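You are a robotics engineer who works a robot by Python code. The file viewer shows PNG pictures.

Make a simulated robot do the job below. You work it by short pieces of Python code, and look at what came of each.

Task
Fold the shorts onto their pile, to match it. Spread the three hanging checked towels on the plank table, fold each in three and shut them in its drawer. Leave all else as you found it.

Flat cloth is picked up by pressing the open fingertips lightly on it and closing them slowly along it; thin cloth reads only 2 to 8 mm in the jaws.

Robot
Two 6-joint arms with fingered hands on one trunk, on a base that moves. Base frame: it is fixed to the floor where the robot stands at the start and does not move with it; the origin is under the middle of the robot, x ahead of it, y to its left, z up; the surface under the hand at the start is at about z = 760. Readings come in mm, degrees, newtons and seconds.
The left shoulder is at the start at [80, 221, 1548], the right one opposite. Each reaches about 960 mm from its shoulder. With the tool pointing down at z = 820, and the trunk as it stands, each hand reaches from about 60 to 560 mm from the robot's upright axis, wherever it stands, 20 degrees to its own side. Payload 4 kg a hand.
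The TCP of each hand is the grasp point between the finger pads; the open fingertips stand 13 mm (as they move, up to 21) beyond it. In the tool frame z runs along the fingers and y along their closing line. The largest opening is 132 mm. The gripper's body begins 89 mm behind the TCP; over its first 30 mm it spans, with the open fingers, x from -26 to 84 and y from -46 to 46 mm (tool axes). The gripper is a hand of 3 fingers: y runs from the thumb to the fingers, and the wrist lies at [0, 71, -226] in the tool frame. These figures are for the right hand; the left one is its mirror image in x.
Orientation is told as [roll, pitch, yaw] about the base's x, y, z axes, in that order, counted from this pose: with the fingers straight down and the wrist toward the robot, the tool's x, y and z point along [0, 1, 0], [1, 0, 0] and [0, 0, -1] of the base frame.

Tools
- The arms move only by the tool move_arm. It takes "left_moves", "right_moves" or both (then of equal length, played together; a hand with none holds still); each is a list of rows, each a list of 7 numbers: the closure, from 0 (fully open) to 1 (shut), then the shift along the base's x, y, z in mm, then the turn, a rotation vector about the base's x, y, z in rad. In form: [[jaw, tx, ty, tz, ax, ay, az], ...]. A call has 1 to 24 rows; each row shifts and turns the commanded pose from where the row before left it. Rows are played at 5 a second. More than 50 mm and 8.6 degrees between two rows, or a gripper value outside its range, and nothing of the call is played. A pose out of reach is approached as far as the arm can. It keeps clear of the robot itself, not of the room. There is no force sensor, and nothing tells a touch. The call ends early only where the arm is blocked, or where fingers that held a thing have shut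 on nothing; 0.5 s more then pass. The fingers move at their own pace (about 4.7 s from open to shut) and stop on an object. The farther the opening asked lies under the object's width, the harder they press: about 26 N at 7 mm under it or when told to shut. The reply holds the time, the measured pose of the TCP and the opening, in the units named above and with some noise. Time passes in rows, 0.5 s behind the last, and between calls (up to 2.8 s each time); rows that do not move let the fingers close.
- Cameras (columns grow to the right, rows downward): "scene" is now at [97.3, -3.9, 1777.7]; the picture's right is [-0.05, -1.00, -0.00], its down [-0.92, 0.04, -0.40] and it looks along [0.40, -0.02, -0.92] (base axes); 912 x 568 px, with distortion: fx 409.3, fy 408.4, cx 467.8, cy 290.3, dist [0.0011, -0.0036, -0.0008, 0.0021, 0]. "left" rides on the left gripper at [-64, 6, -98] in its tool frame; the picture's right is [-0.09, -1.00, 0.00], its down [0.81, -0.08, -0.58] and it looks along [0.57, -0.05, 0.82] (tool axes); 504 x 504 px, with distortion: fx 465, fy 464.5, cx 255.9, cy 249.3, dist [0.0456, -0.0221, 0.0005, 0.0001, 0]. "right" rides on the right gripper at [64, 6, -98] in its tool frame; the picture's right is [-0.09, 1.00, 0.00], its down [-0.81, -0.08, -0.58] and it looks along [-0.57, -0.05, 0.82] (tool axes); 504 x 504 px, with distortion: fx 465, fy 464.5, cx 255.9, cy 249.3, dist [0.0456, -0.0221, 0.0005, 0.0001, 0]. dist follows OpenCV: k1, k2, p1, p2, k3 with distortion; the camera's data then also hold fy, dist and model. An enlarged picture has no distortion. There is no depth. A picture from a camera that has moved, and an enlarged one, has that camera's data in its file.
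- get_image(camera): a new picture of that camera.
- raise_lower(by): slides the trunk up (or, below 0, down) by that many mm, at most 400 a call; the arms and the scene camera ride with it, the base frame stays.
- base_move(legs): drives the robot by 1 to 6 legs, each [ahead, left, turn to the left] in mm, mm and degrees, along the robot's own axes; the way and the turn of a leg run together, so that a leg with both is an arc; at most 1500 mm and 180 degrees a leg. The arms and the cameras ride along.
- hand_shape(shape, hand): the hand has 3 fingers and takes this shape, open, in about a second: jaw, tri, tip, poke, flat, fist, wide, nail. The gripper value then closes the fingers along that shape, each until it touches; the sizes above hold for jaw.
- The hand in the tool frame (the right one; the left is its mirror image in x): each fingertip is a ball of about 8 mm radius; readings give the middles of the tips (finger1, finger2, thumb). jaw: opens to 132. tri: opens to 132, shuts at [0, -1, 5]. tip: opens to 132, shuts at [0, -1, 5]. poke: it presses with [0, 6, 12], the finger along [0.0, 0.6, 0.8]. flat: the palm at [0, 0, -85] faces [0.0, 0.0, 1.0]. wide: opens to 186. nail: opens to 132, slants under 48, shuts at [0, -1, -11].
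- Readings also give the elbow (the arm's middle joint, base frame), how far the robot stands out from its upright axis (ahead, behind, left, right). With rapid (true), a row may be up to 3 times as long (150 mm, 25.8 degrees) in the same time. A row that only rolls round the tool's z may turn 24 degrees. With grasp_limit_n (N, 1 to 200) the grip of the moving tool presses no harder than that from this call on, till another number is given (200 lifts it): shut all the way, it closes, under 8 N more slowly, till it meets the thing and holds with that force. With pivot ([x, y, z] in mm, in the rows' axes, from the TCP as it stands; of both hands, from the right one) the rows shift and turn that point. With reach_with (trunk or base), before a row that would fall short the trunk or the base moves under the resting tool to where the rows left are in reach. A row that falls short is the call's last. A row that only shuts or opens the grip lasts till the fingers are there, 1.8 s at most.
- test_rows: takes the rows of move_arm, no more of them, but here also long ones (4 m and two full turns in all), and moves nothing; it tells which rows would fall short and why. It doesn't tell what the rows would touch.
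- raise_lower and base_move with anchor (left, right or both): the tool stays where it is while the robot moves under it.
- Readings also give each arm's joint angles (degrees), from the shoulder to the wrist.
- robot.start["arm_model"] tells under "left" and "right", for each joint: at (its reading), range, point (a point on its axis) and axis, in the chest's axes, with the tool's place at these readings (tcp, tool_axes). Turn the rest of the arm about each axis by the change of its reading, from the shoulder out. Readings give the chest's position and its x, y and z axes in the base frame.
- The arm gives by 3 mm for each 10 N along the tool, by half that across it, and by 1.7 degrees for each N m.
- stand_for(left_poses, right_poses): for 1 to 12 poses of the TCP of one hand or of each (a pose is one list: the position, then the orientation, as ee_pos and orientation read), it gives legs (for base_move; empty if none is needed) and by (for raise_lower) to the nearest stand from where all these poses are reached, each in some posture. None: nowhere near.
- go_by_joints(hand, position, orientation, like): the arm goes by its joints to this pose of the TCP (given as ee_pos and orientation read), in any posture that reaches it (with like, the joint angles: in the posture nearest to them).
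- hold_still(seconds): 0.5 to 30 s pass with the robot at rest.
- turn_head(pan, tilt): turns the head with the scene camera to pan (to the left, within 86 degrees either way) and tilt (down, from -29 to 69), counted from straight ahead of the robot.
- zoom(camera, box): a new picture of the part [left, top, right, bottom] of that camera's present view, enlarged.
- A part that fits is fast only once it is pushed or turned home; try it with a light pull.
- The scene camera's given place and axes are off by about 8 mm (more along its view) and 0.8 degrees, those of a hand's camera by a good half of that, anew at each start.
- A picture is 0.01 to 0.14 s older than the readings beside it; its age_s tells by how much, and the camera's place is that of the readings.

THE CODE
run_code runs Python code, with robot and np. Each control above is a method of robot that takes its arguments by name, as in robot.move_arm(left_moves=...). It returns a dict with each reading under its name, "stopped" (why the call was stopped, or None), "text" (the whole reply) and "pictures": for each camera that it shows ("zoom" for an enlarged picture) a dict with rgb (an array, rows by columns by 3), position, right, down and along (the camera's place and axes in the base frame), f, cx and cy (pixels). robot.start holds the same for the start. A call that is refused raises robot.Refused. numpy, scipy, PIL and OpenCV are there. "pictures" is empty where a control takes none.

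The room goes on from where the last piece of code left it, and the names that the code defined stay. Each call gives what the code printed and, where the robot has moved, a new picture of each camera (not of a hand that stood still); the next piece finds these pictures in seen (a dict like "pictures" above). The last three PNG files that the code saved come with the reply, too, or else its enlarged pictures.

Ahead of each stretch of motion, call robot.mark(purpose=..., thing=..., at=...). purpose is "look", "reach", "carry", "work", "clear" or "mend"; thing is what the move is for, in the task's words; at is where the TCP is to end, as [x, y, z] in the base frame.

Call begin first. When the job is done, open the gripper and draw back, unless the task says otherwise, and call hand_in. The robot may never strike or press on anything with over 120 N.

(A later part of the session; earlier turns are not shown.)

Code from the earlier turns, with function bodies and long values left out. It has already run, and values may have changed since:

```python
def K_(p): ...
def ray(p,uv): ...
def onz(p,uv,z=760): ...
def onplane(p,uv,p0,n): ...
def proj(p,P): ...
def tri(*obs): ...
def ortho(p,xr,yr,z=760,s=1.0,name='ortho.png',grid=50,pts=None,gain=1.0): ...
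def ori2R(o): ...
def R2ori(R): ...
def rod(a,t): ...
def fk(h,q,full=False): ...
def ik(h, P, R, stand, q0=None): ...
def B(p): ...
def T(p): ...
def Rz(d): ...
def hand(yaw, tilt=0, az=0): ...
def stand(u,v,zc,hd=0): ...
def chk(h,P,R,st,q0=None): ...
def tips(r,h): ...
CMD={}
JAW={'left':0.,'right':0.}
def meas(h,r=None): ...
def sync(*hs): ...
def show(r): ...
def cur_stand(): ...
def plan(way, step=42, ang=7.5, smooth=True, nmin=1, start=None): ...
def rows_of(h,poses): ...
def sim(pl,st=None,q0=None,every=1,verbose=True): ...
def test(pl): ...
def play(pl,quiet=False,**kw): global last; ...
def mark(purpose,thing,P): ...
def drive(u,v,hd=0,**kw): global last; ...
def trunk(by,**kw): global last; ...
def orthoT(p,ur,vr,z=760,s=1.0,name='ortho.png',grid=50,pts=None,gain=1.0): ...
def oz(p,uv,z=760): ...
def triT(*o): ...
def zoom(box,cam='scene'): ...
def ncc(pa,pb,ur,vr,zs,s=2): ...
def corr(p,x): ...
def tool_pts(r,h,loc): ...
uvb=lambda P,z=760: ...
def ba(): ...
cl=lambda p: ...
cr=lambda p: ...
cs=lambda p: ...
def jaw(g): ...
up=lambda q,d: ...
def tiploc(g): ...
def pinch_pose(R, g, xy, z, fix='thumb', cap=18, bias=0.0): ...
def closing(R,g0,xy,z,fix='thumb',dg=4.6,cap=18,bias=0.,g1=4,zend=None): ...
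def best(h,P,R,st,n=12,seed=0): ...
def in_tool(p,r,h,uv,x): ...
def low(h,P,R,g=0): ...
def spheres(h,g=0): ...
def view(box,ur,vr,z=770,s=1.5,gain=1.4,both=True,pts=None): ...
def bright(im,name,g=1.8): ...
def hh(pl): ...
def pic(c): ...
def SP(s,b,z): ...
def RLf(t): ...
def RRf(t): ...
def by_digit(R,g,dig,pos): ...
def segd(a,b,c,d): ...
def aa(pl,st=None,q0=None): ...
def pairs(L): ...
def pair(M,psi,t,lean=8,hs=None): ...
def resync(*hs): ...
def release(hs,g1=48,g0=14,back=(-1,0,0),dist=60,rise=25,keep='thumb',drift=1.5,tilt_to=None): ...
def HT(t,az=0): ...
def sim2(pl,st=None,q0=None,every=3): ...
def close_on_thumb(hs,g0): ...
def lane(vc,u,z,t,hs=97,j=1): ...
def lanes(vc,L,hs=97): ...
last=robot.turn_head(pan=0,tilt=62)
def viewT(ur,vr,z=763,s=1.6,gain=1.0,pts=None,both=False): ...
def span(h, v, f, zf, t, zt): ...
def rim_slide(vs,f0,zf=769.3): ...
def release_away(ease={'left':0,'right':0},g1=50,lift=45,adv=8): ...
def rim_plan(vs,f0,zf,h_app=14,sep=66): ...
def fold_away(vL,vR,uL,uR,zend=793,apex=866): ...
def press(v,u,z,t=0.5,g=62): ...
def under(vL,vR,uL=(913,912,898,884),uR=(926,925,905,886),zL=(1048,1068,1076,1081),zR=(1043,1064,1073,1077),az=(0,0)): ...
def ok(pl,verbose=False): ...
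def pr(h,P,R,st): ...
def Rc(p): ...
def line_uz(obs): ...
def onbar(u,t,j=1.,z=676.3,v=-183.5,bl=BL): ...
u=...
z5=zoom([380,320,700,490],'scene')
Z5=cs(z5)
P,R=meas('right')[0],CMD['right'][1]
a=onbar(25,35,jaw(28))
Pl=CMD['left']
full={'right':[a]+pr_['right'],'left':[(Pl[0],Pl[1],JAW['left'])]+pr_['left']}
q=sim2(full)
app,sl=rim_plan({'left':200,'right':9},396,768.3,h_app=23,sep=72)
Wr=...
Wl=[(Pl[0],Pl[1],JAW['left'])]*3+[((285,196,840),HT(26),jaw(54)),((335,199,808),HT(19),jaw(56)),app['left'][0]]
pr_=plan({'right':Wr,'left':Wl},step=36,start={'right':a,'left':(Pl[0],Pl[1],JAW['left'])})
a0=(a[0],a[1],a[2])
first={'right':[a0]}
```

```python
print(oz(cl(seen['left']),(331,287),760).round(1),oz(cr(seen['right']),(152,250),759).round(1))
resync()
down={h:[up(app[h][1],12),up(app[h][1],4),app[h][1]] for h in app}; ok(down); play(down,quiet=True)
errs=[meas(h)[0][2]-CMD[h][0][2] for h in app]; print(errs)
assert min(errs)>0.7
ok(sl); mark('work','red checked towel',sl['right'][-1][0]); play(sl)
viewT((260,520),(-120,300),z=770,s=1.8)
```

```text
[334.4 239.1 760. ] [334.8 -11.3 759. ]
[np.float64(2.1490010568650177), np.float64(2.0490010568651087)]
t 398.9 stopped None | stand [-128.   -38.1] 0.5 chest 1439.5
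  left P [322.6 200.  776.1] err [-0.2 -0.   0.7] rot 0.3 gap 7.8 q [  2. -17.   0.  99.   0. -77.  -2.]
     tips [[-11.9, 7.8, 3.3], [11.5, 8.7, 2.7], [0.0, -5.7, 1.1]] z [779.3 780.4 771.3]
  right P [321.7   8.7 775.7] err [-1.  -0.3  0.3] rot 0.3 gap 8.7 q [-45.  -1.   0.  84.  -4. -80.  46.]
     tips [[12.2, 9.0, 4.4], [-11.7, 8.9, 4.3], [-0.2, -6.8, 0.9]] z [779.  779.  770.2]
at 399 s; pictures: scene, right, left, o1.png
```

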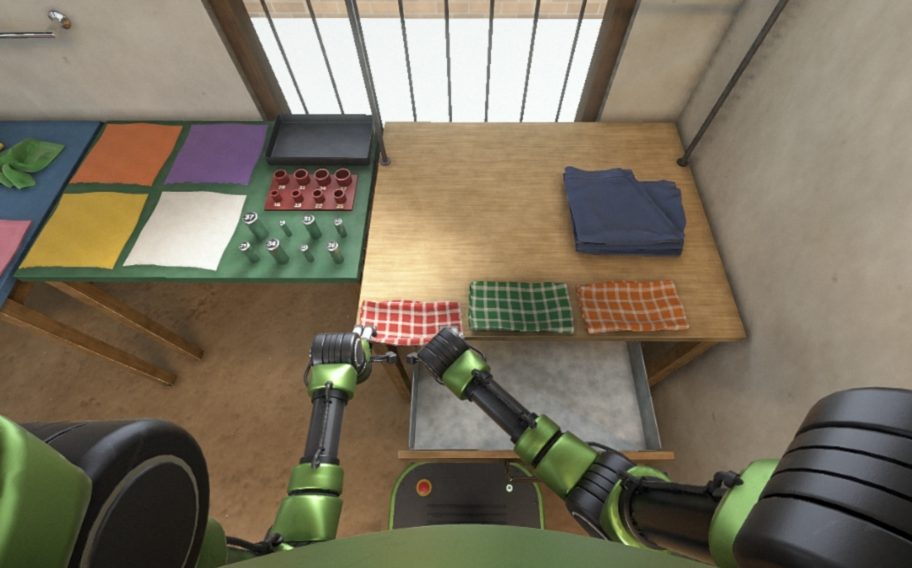

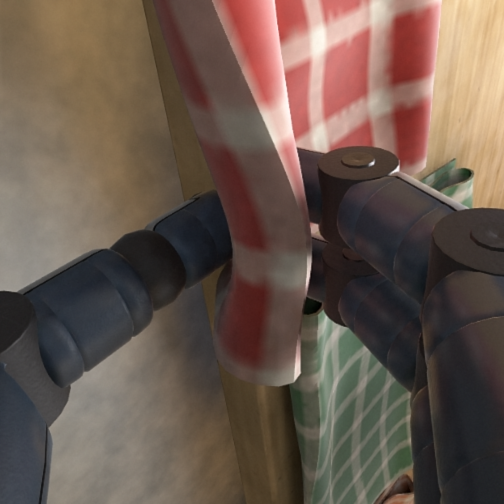

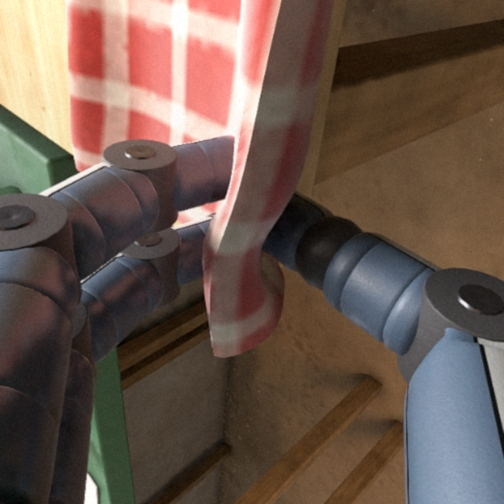

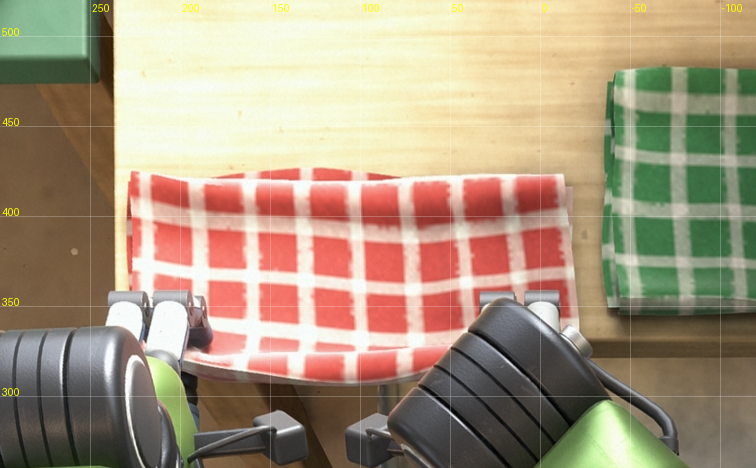

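```python
def two(vc,u,z,t,hs=95.5): return lane(vc,u,z,t,hs=hs)
def path(L,**kw):
    ws=[two(*x) for x in L]; return plan({h:[w[h] for w in ws] for h in('left','right')},**kw)
pl=path([(104.5,312,805,58),(100,272,838,62),(40,250,845,60),(-55,245,825,55)],step=24); ok(pl); print(len(pl['left']),hh(pl))
mark('carry','red checked towel',(200,-150,668)); play(pl)
z6=zoom([400,320,600,445],'scene')
```

```text
11 21
t 401.9 stopped None | stand [-128.   -38.1] 0.5 chest 1439.5
  left P [243.2  40.  826.7] err [-1.8 -0.5  1.7] rot 0.4 gap 7.6 q [-46. -26.   0. 110. -12. -74.  48.]
     tips [[-11.9, 7.8, 3.3], [11.8, 6.7, 3.1], [0.1, -5.6, 0.2]] z [831.2 830.5 822. ]
  right P [ 242.6 -150.9  825.6] err [-2.4 -0.4  0.6] rot 0.3 gap 8.7 q [-35. -30.   0. 113.  -9. -70.  37.]
     tips [[12.2, 9.0, 4.4], [-12.3, 9.7, 4.0], [-0.2, -6.8, 0.9]] z [830.5 831.2 819.5]
at 402 s; pictures: scene, right, left, 531_zoom.png
```

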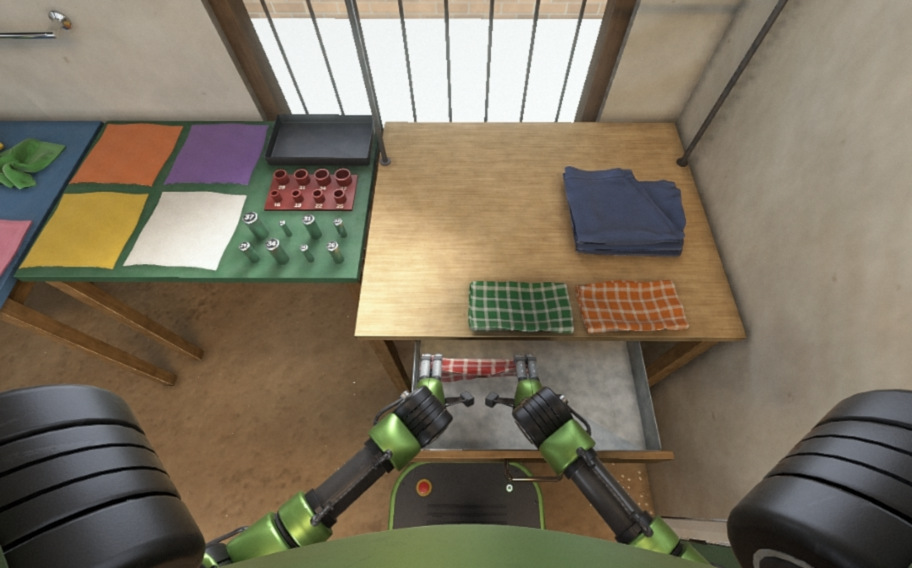

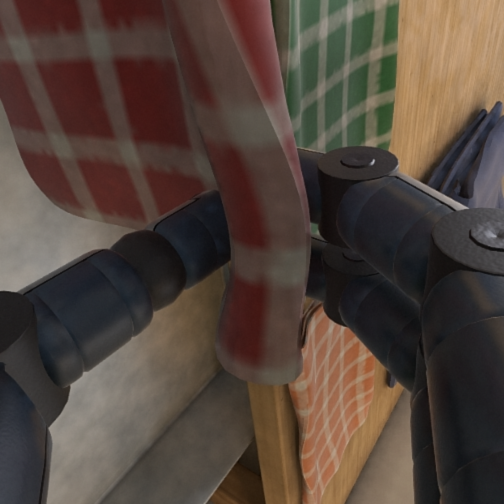

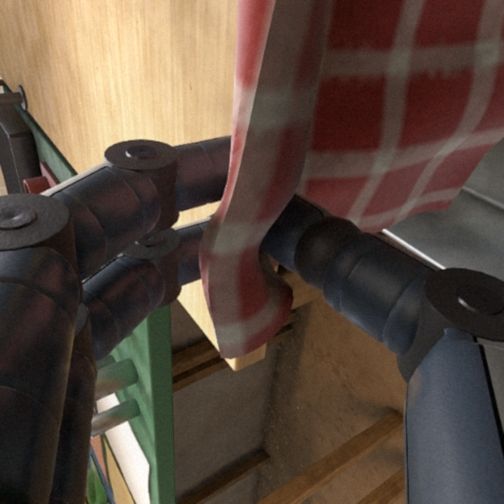

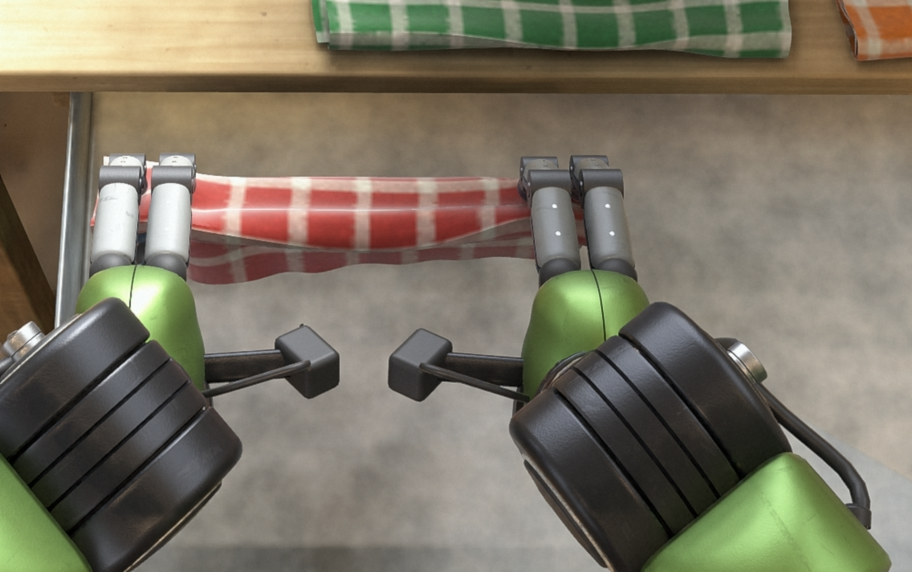

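```python
Z6=cs(z6)
for uv in[(205,283),(300,272),(400,263),(500,258)]: print(oz(Z6,uv,727).round(1))
z7=zoom([40,304,280,504],'right')
```

```text
[232.3  19.2 727. ]
[238.5 -29.9 727. ]
[243.7 -81.9 727. ]
[ 246.9 -134.1  727. ]
at 404 s; pictures: 533_zoom.png
```

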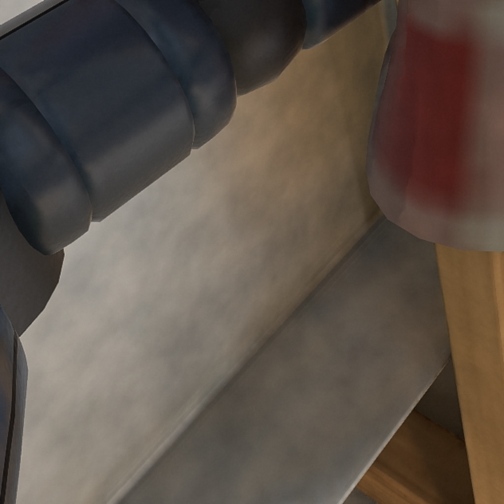

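```python
Z7=cr(z7)
def line_vz(obs):
    A=[];b=[]
    for p,uv in obs:
        o,d=ray(p,uv); o=T(o); d=T(d); n=np.array([d[2],-d[1]]); n/=np.linalg.norm(n); A.append(n); b.append(n@o[[1,2]])
    return np.linalg.lstsq(np.array(A),np.array(b),rcond=None)[0]
print('floor/wall',line_vz([(Z7,(250,360)),(Z5,(733,260))]),line_vz([(Z7,(120,495)),(Z5,(733,260))]),line_vz([(Z7,(380,215)),(Z5,(706,104))]))
print('wall top',line_vz([(Z7,(395,432)),(Z5,(771,260))]))
print('back corner?',T(onplane(Z7,(384,210),B([0,-461,0]),B([0,1,0]))))
for z in(640,650): print('left floor edge',oz(Z6,(88,200),z).round(1),'left top',oz(Z6,(68,200),720).round(1))
```

```text
floor/wall [-459.4  650.8] [-460.8  647.7] [-462.3  648. ]
wall top [-460.7  722.9]
back corner? [ 395.1 -461.   648.6]
left floor edge [303.9  93.  640. ] left top [278.2  94.1 720. ]
left floor edge [300.7  91.8 650. ] left top [278.2  94.1 720. ]
at 404 s; pictures: none, as the robot has not moved
```

```python
def lay_path(vc,zf=648,uf=298,pre=[]):
    d=zf-648; e=uf-298
    return pre+[(vc,297+e,778+d,52),(vc,298+e,749+d,50),(vc,278+e,739+d,44),(vc,249+e,717+d,34),(vc,221+e,694+d,22),(vc,203+e,679+d,12)]
def clear_front(pl,uin=82,uout=65,top=730):
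    m=1e9; m2=1e9
    for h in pl:
        for p in pl[h]:
            c,r=spheres(h,132*(1-p[2])); w=np.array(p[0],float)+c@p[1].T
            m=min(m,(np.hypot(np.maximum(np.maximum(uout-w[:,0],w[:,0]-uin),0),np.maximum(w[:,2]-top,0))-r).min())
            m2=min(m2,(np.hypot(np.maximum(336-w[:,0],0),np.maximum(np.maximum(733-w[:,2],w[:,2]-762),0))-r).min())
    return round(m),round(m2)
def release_toward(g1=52,adv=8,lift=40):
    pl={}
    for h in('left','right'):
        P,R=CMD[h]; f=P+R@tiploc(2)[:2].mean(0)
        gs=np.linspace(2,g1,int(np.ceil(g1/5.8))+1)[1:]
        pl[h]=[by_digit(R,g,'fingers',f+[-adv*i/len(gs),0,6*i/len(gs)]) for i,g in enumerate(gs)]
        e=pl[h][-1]; pl[h]+=[(e[0]+[-3*k,0,lift*k],R,e[2]) for k in(.25,.6,1.)]
    return pl
pl=path(lay_path(-57),step=17); print(len(pl['left']),hh(pl),clear_front(pl)); ok(pl)
play(pl)
viewT((60,380),(-330,130),z=655,s=1.8)
```

```text
13 21 (61, 26)
t 407.6 stopped None | stand [-128.   -38.1] 0.5 chest 1439.6
  left P [201.7  38.  679.7] err [-1.3 -0.5  0.7] rot 0.1 gap 7.4 q [-29.  -6.   0.  77.  13. -96.  27.]
     tips [[-11.9, 7.8, 3.3], [11.8, 6.7, 3.1], [0.1, -5.6, 0.2]] z [678.1 678.1 678.3]
  right P [ 201.8 -152.8  679.6] err [-1.2 -0.3  0.6] rot 0.2 gap 8.7 q [-20.  -9.   0.  80.  10. -97.  19.]
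     tips [[11.9, 7.4, 4.2], [-12.2, 9.3, 3.9], [-0.2, -6.8, 0.9]] z [677.  677.7 677.3]
at 408 s; pictures: scene, right, left, o1.png
```

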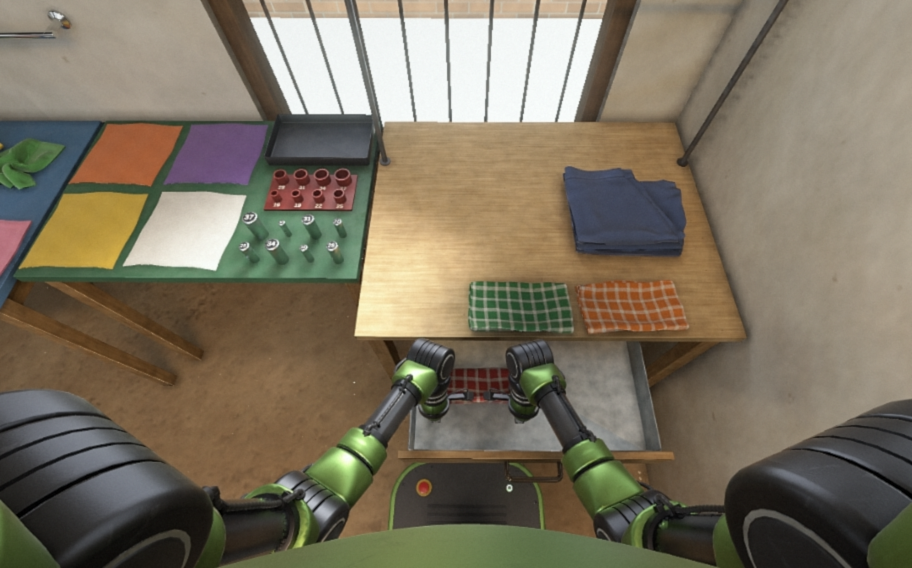

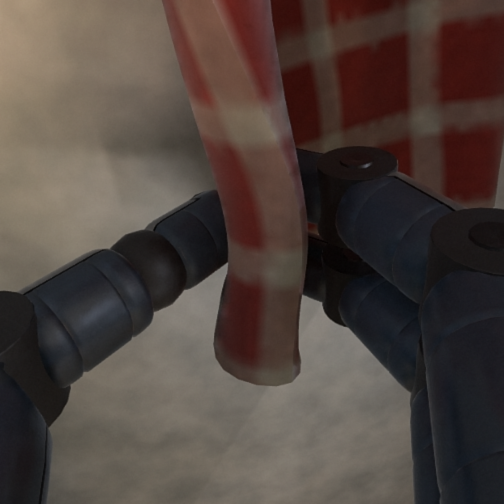

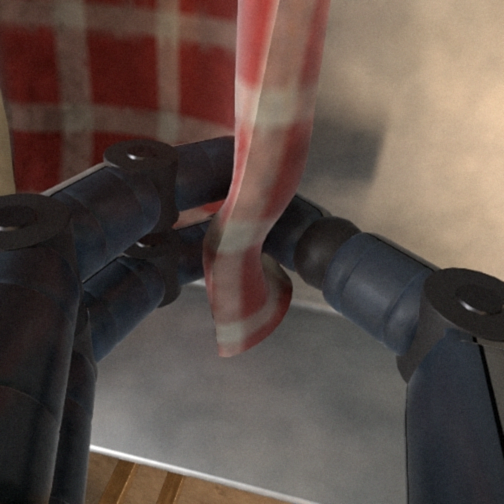

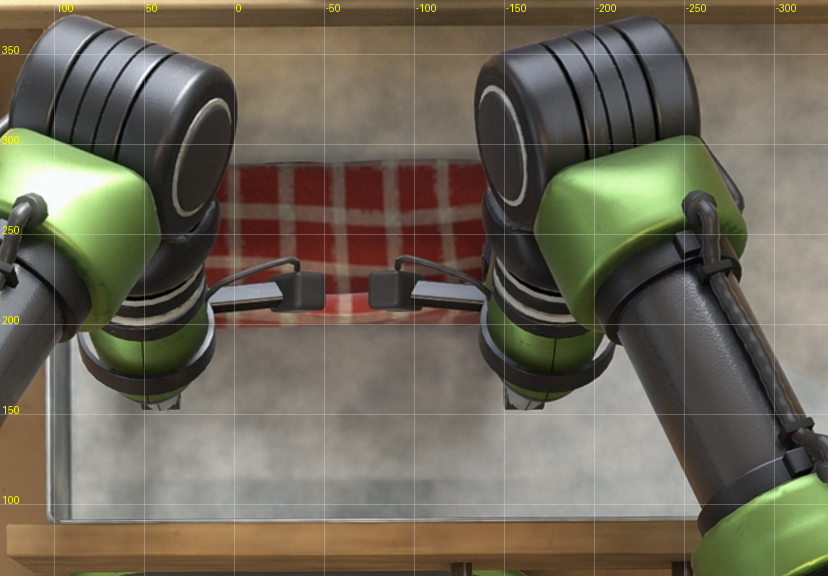

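```python
pl=release_toward(lift=50); print(clear_front(pl)); ok(pl)
mark('clear','red checked towel',pl['right'][-1][0]); play(pl)
viewT((60,380),(-330,130),z=655,s=1.8)
```

```text
(17, 93)
t 411.4 stopped None | stand [-128.   -38.1] 0.5 chest 1439.5
  left P [167.1  38.5 730.1] err [-1.3  0.   1. ] rot 0.1 gap 51.1 q [ -32.  -14.    0.   93.   15. -103.   32.]
     tips [[-10.8, 33.6, 4.8], [12.0, 33.9, 5.4], [-0.2, -35.1, 4.1]] z [732.5 731.9 718.7]
  right P [ 167.4 -152.2  729.7] err [-1.   0.3  0.6] rot 0.2 gap 51.7 q [ -23.  -17.    0.   96.   11. -104.   24.]
     tips [[12.4, 33.7, 5.0], [-11.8, 33.9, 4.2], [-1.2, -34.3, 3.9]] z [731.8 732.6 718.8]
at 411 s; pictures: scene, right, left, o1.png
```

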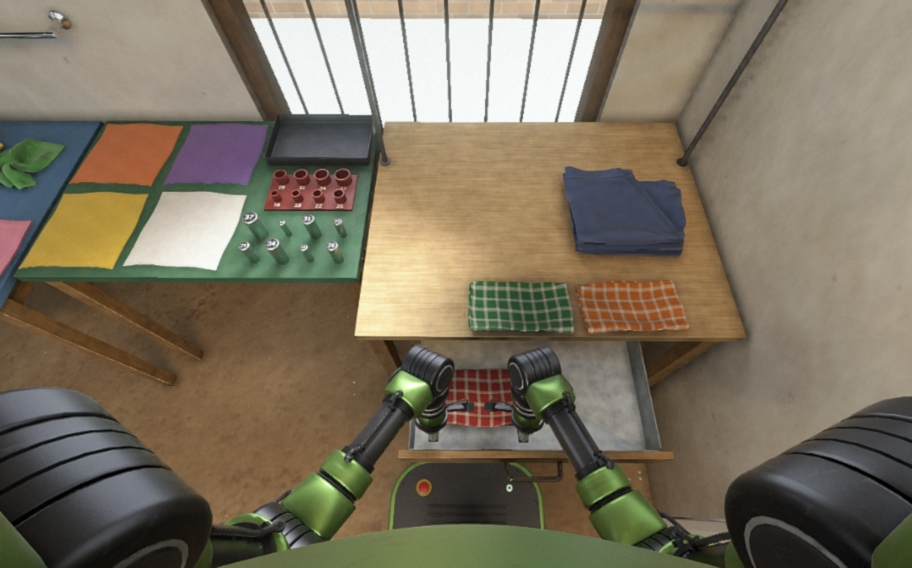

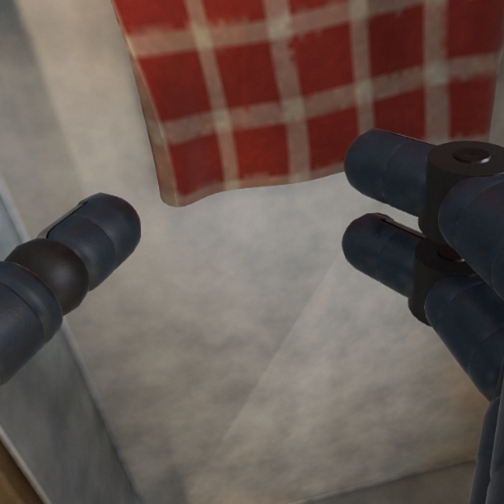

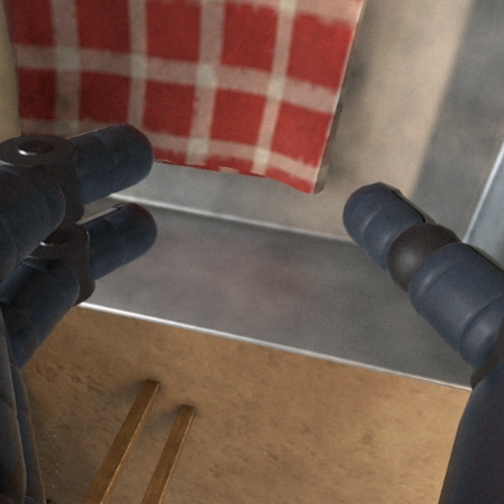

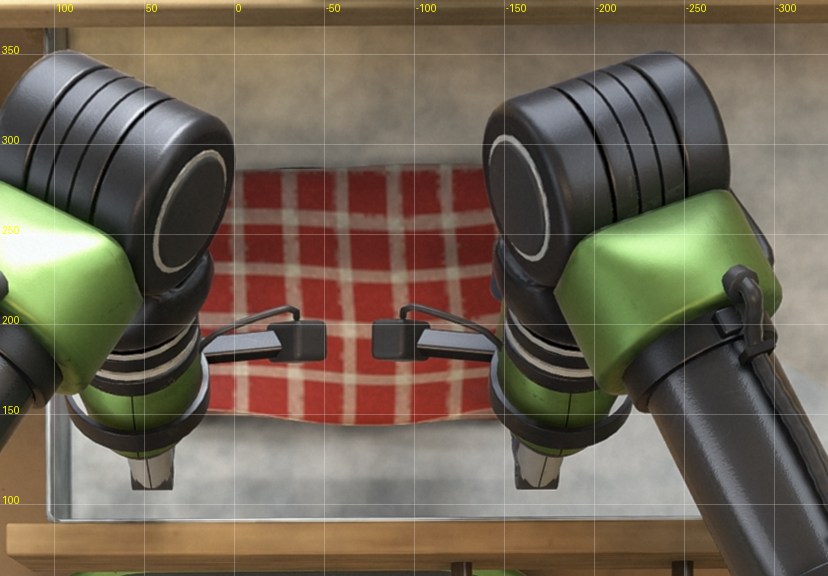

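```python
app,sl=rim_plan({'left':-66,'right':-258},394,768.3,h_app=23,sep=72)
W={}
for h in app:
    P0=CMD[h][0]; v=app[h][0][0][1]
    W[h]=[((215,P0[1]+(v-P0[1])*.35,785),HT(16),jaw(54)),((325,v+6,808),HT(18),jaw(57)),app[h][0]]
pa=plan(W,step=34); print(len(pa['left']),hh(pa),clear_front(pa)); ok(pa)
mark('reach','green checked towel',app['right'][1][0]); play(pa)
z8=zoom([400,330,600,455],'scene')
```

```text
8 21 (56, 9)
t 413.5 stopped None | stand [-128.   -38.1] 0.5 chest 1439.5
  left P [356.6 -66.  788.2] err [-0.8  0.   1.6] rot 0.2 gap 56.2 q [ -32.   17.    0.   69.   13. -106.   33.]
     tips [[-12.0, 36.4, 5.3], [11.8, 36.2, 4.2], [0.4, -36.9, 3.8]] z [792.8 793.7 774.7]
  right P [ 356.5 -258.2  787.2] err [-0.9 -0.2  0.6] rot 0.2 gap 56.4 q [   1.    4.    0.   85.   -0. -114.   -1.]
     tips [[11.9, 35.5, 5.4], [-12.4, 35.7, 4.9], [-0.2, -37.2, 3.1]] z [791.5 791.9 774.3]
at 414 s; pictures: scene, right, left, 546_zoom.png
```

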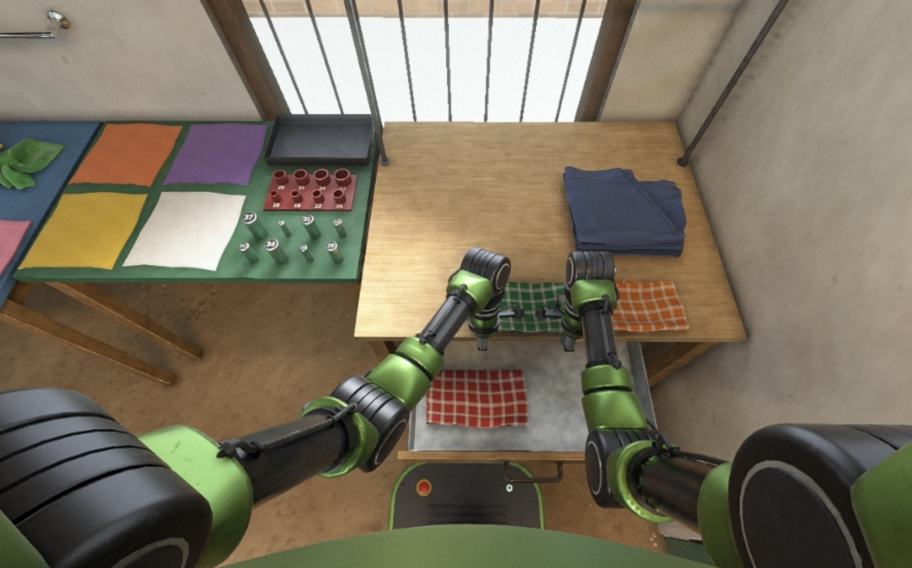

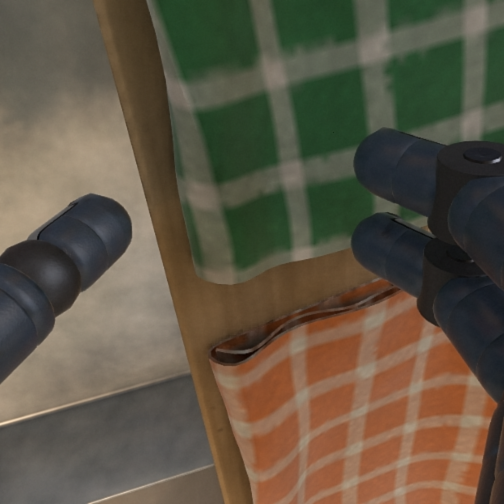

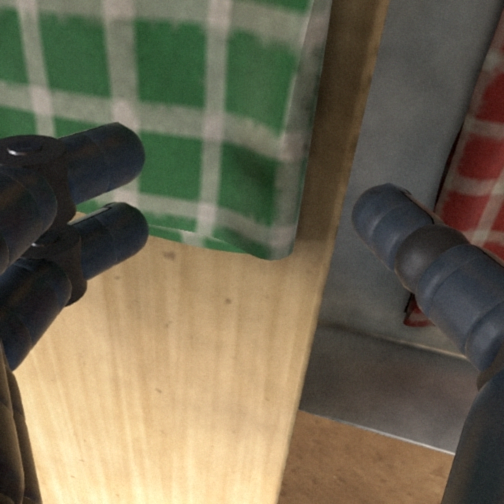

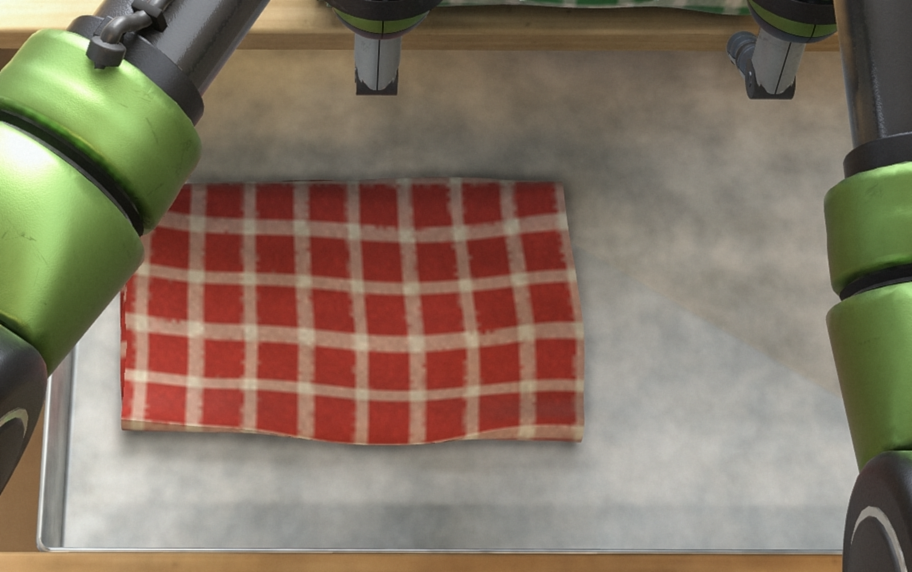

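```python
Z8=cs(z8)
print([oz(Z8,uv,660).round(0).tolist() for uv in[(122,430),(583,441),(563,184),(190,184)]])
z9=zoom([334,0,504,170],'left'); bright(z9['rgb'],'b1.png',1.7)
z10=zoom([380,230,504,354],'left'); bright(z10['rgb'],'b2.png',1.7)
resync()
down={h:[up(app[h][1],12),up(app[h][1],4),app[h][1]] for h in app}; ok(down); play(down,quiet=True)
errs=[meas(h)[0][2]-CMD[h][0][2] for h in app]; print(errs)
assert min(errs)>0.7
ok(sl); mark('work','green checked towel',sl['right'][-1][0]); play(sl)
viewT((260,520),(-380,40),z=770,s=1.8)
```

```text
[[149.0, 63.0, 660.0], [145.0, -180.0, 660.0], [284.0, -178.0, 660.0], [282.0, 32.0, 660.0]]
[np.float64(2.053222077602072), np.float64(1.8532220776020267)]
t 418.4 stopped None | stand [-128.   -38.1] 0.5 chest 1439.5
  left P [322.8 -65.9 775. ] err [ 0.1  0.1 -0.4] rot 0.3 gap 0.0 q [-45.  -2.   0.  85.  -4. -79.  45.]
     tips [[-11.8, 10.6, 7.0], [12.7, 10.3, 5.7], [0.2, -6.5, 4.8]] z [777.6 778.3 767. ]
  right P [ 322.7 -258.1  775. ] err [-0.  -0.1 -0.4] rot 0.2 gap 11.8 q [  1. -17.   0.  99.   0. -77.  -1.]
     tips [[12.4, -1.2, 5.1], [-11.3, 1.2, 4.9], [-0.2, -26.8, 3.9]] z [770.6 772.4 753.3]
at 418 s; pictures: scene, right, left, b1.png, b2.png, o1.png
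```

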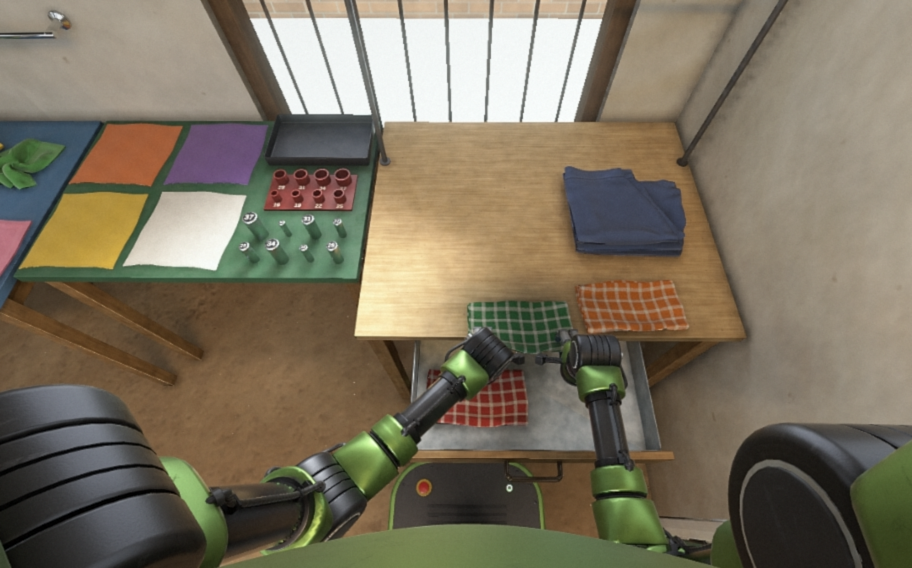

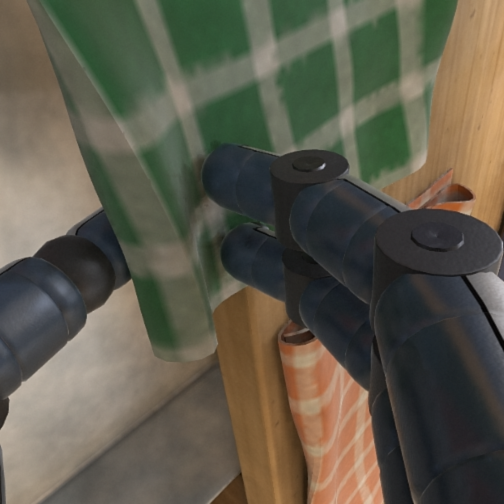

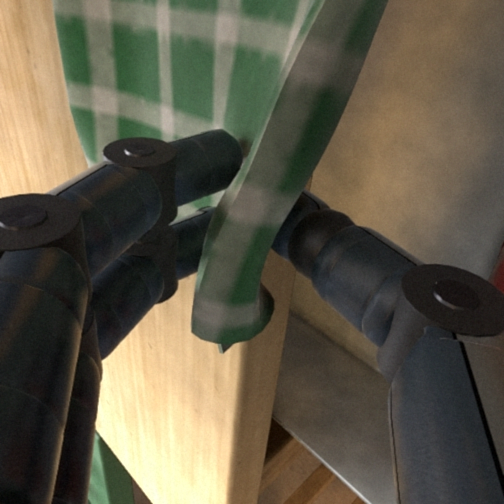

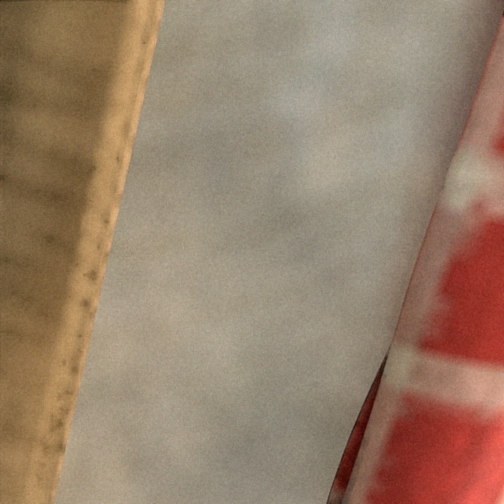

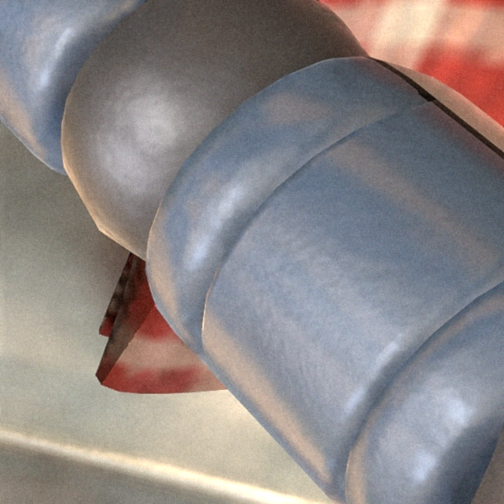

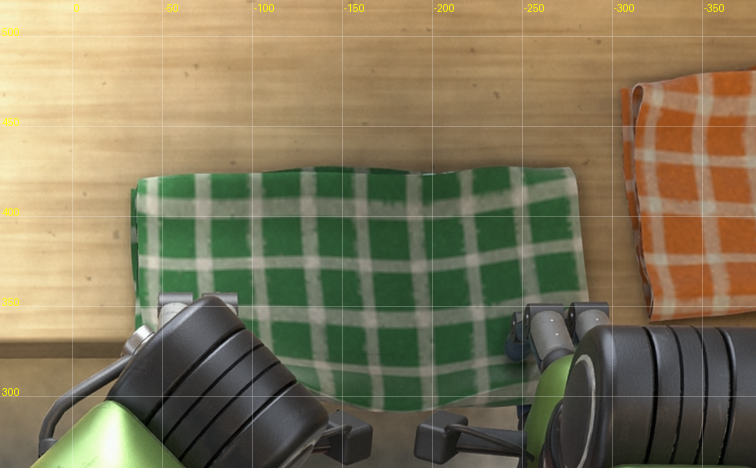

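```python
r=robot.get_image(camera='right'); print(r['text'][:900])
z9=zoom([40,130,300,390],'right'); bright(z9['rgb'],'b1.png',1.5)
```

```text
taken
at 419 s; pictures: b1.png
```

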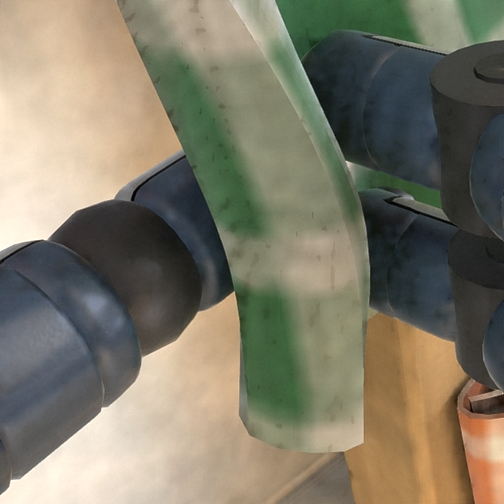

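```python
def two(vc,u,z,t,hs=96): return lane(vc,u,z,t,hs=hs)
pl=path([(-162,312,805,58),(-155,272,838,62),(-105,255,842,60),(-60,268,822,55)],step=24); ok(pl); print(len(pl['left']),hh(pl))
mark('carry','green checked towel',(199,-156,693)); play(pl)
z6=zoom([400,320,600,445],'scene')
```

```text
9 22
t 422.3 stopped None | stand [-128.   -38.1] 0.5 chest 1439.5
  left P [267.6  35.8 821.5] err [-0.4 -0.2 -0.5] rot 0.3 gap 0.0 q [-42. -23.   0. 107. -10. -73.  44.]
     tips [[-12.2, 10.5, 6.4], [12.7, 10.3, 5.7], [0.2, -6.5, 4.8]] z [826.5 826.7 813.4]
  right P [ 267.5 -155.9  822.2] err [-0.5  0.1  0.2] rot 0.3 gap 6.1 q [-30. -28.   0. 110.  -8. -70.  32.]
     tips [[12.0, -3.1, 4.6], [-12.4, -2.8, 4.0], [-0.1, -17.8, 1.6]] z [817.  817.6 806.7]
at 422 s; pictures: scene, right, left, 561_zoom.png
```

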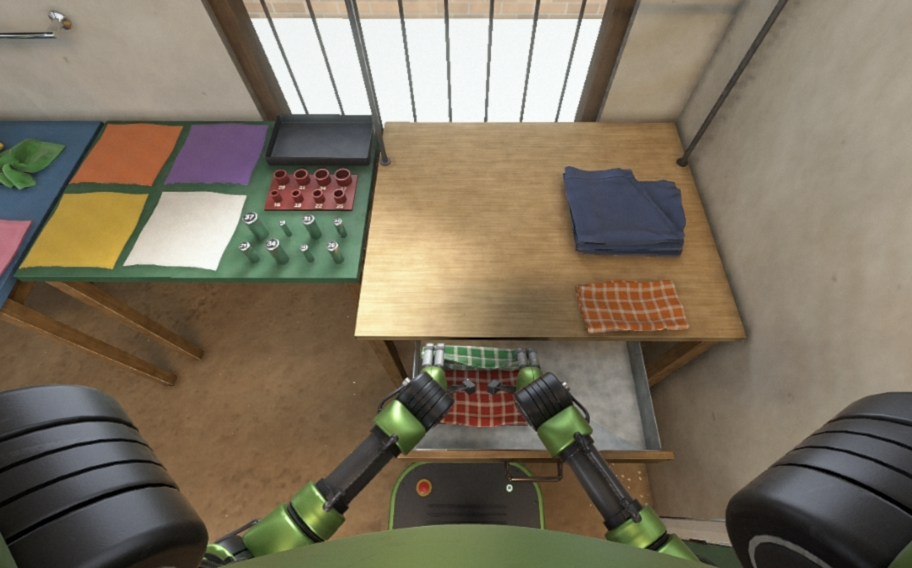

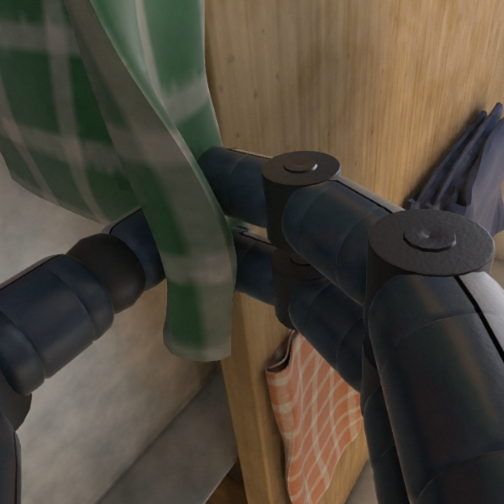

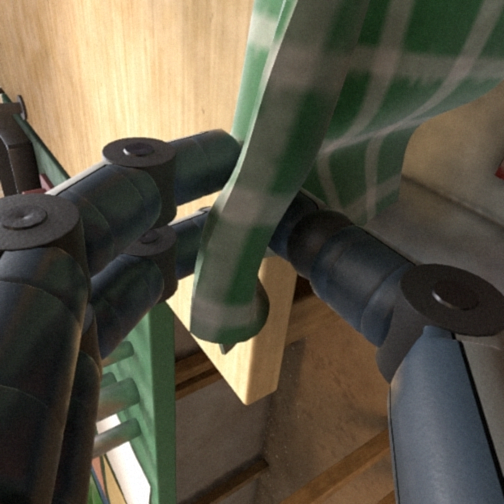

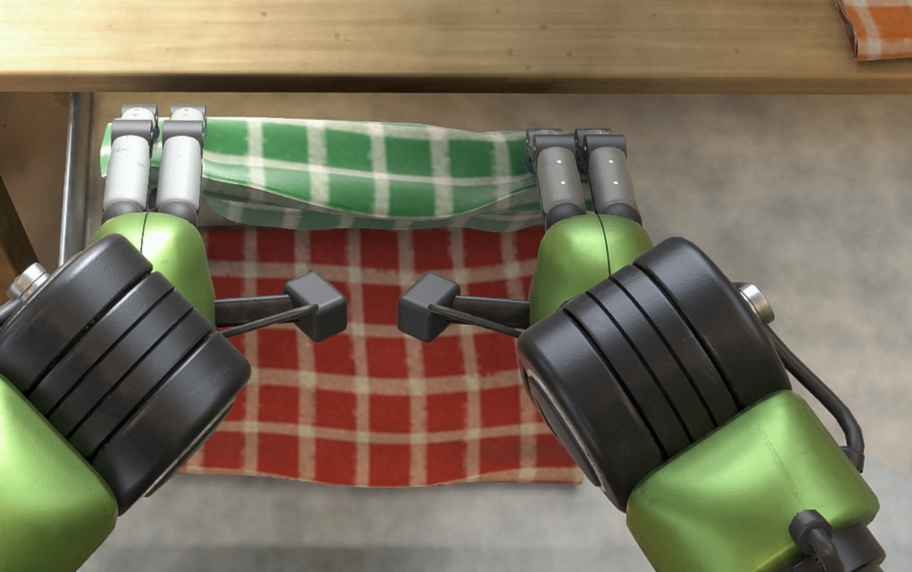

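```python
Z6=cs(z6)
for uv in[(240,222),(330,228),(450,230),(520,228)]: print(oz(Z6,uv,722).round(1))
def pinch_off(h):
    w=np.array(last[h+'_fingertips'],float); return (w[:2,1].mean()+w[2,1])/2
offs={h:pinch_off(h) for h in('left','right')}; print(offs)
def path_off(L,offs,**kw):
    ws=[two(*x) for x in L]
    return plan({h:[(np.array(w[h][0],float)-w[h][1][:,1]*offs[h],w[h][1],w[h][2]) for w in ws] for h in('left','right')},**kw)
pl=path_off(lay_path(-60,zf=661,uf=295),offs,step=17); print(len(pl['left']),hh(pl),clear_front(pl)); ok(pl)
play(pl)
viewT((60,380),(-330,130),z=668,s=1.8)
```

```text
[266.5   2.2 722. ]
[263.7 -45.4 722. ]
[ 263.2 -108.7  722. ]
[ 264.6 -145.7  722. ]
{'left': np.float64(1.9500000000000002), 'right': np.float64(-10.375)}
12 22 (57, 26)
t 425.9 stopped None | stand [-128.   -38.1] 0.5 chest 1439.6
  left P [198.7  36.1 690.8] err [ 0.6  0.1 -0.8] rot 0.3 gap 0.0 q [-30.  -7.   0.  80.  14. -98.  28.]
     tips [[-11.7, 10.6, 6.4], [11.4, 9.0, 6.5], [0.2, -6.5, 4.8]] z [686.8 686.3 684.8]
  right P [ 210.2 -156.1  693.7] err [ 0.  -0.1 -0.5] rot 0.3 gap 6.1 q [ -19.   -9.    0.   83.    9. -100.   19.]
     tips [[11.3, -3.0, 3.0], [-12.9, -3.2, 3.0], [-0.1, -17.8, 1.6]] z [690.1 690.1 688.4]
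at 426 s; pictures: scene, right, left, o1.png
```

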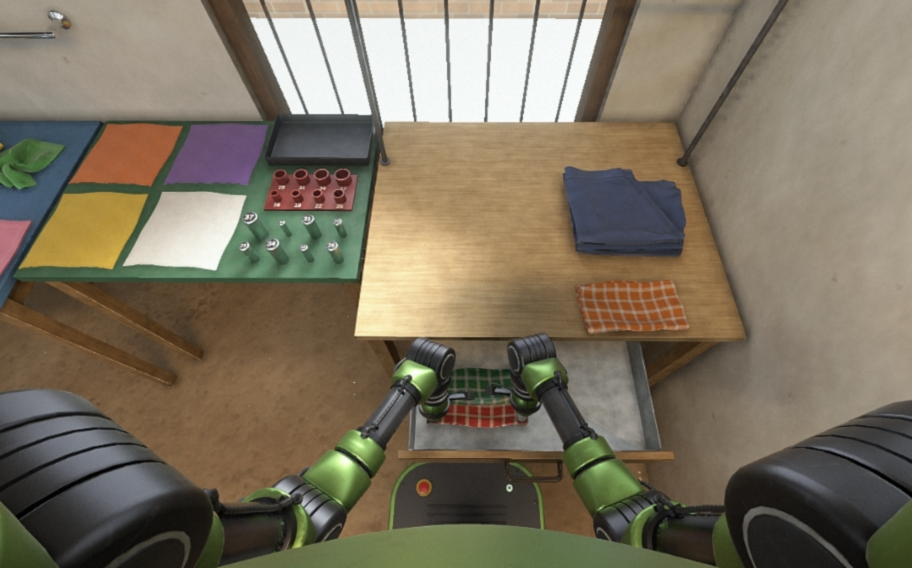

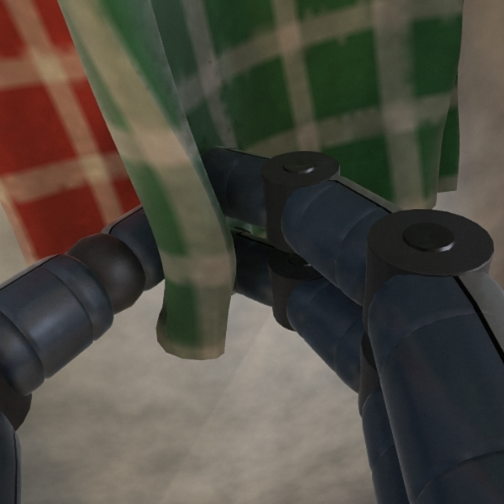

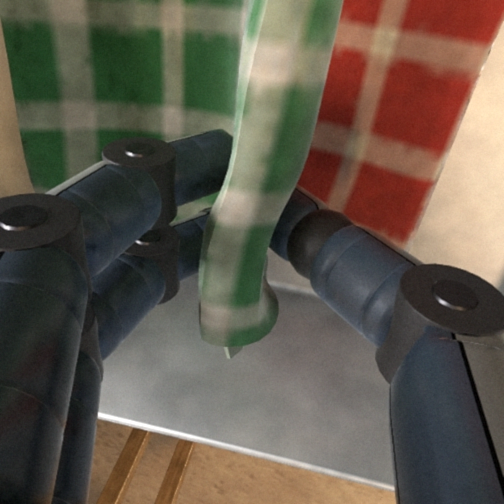

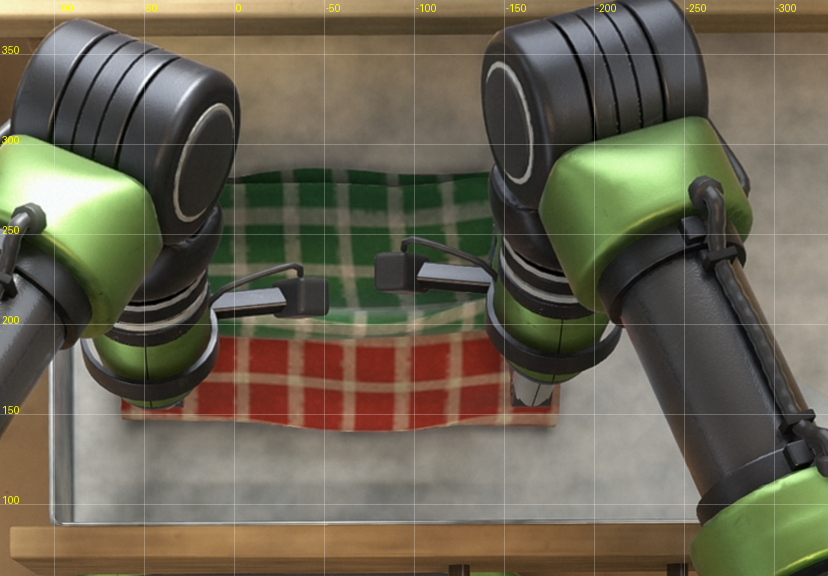

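```python
pl=release_toward(lift=45)
n=len(pl['right'])
pl['right']=[(p[0]+np.array([-11,0,-2])*min(1,(i+1)/6),p[1],p[2]) for i,p in enumerate(pl['right'])]
e={h:pl[h][-1] for h in pl}
p2=plan({h:[(e[h][0]+[25,0,55],HT(17),jaw(56))] for h in e},step=30,start=e)
full={h:pl[h]+p2[h] for h in pl}; print(clear_front(full),hh(full)); ok(full)
mark('clear','green checked towel',full['right'][-1][0]); play(full)
viewT((60,380),(-330,130),z=668,s=1.8)
```

```text
(12, 87) 22
t 429.5 stopped None | stand [-128.   -38.1] 0.5 chest 1439.5
  left P [188.6  36.5 790.4] err [ 0.1  0.5 -1.3] rot 0.2 gap 56.0 q [ -33.  -15.    0.  105.   13. -109.   34.]
     tips [[-12.0, 34.8, 4.9], [12.3, 35.7, 5.2], [-0.3, -37.1, 4.6]] z [795.8 795.7 775.3]
  right P [ 189.  -155.8  792.2] err [-0.6  0.2 -0.1] rot 0.3 gap 55.5 q [ -22.  -19.    0.  108.    9. -110.   24.]
     tips [[12.5, 35.5, 4.8], [-12.1, 36.2, 4.1], [-0.6, -36.8, 3.8]] z [797.9 798.8 777.9]
at 429 s; pictures: scene, right, left, o1.png
```

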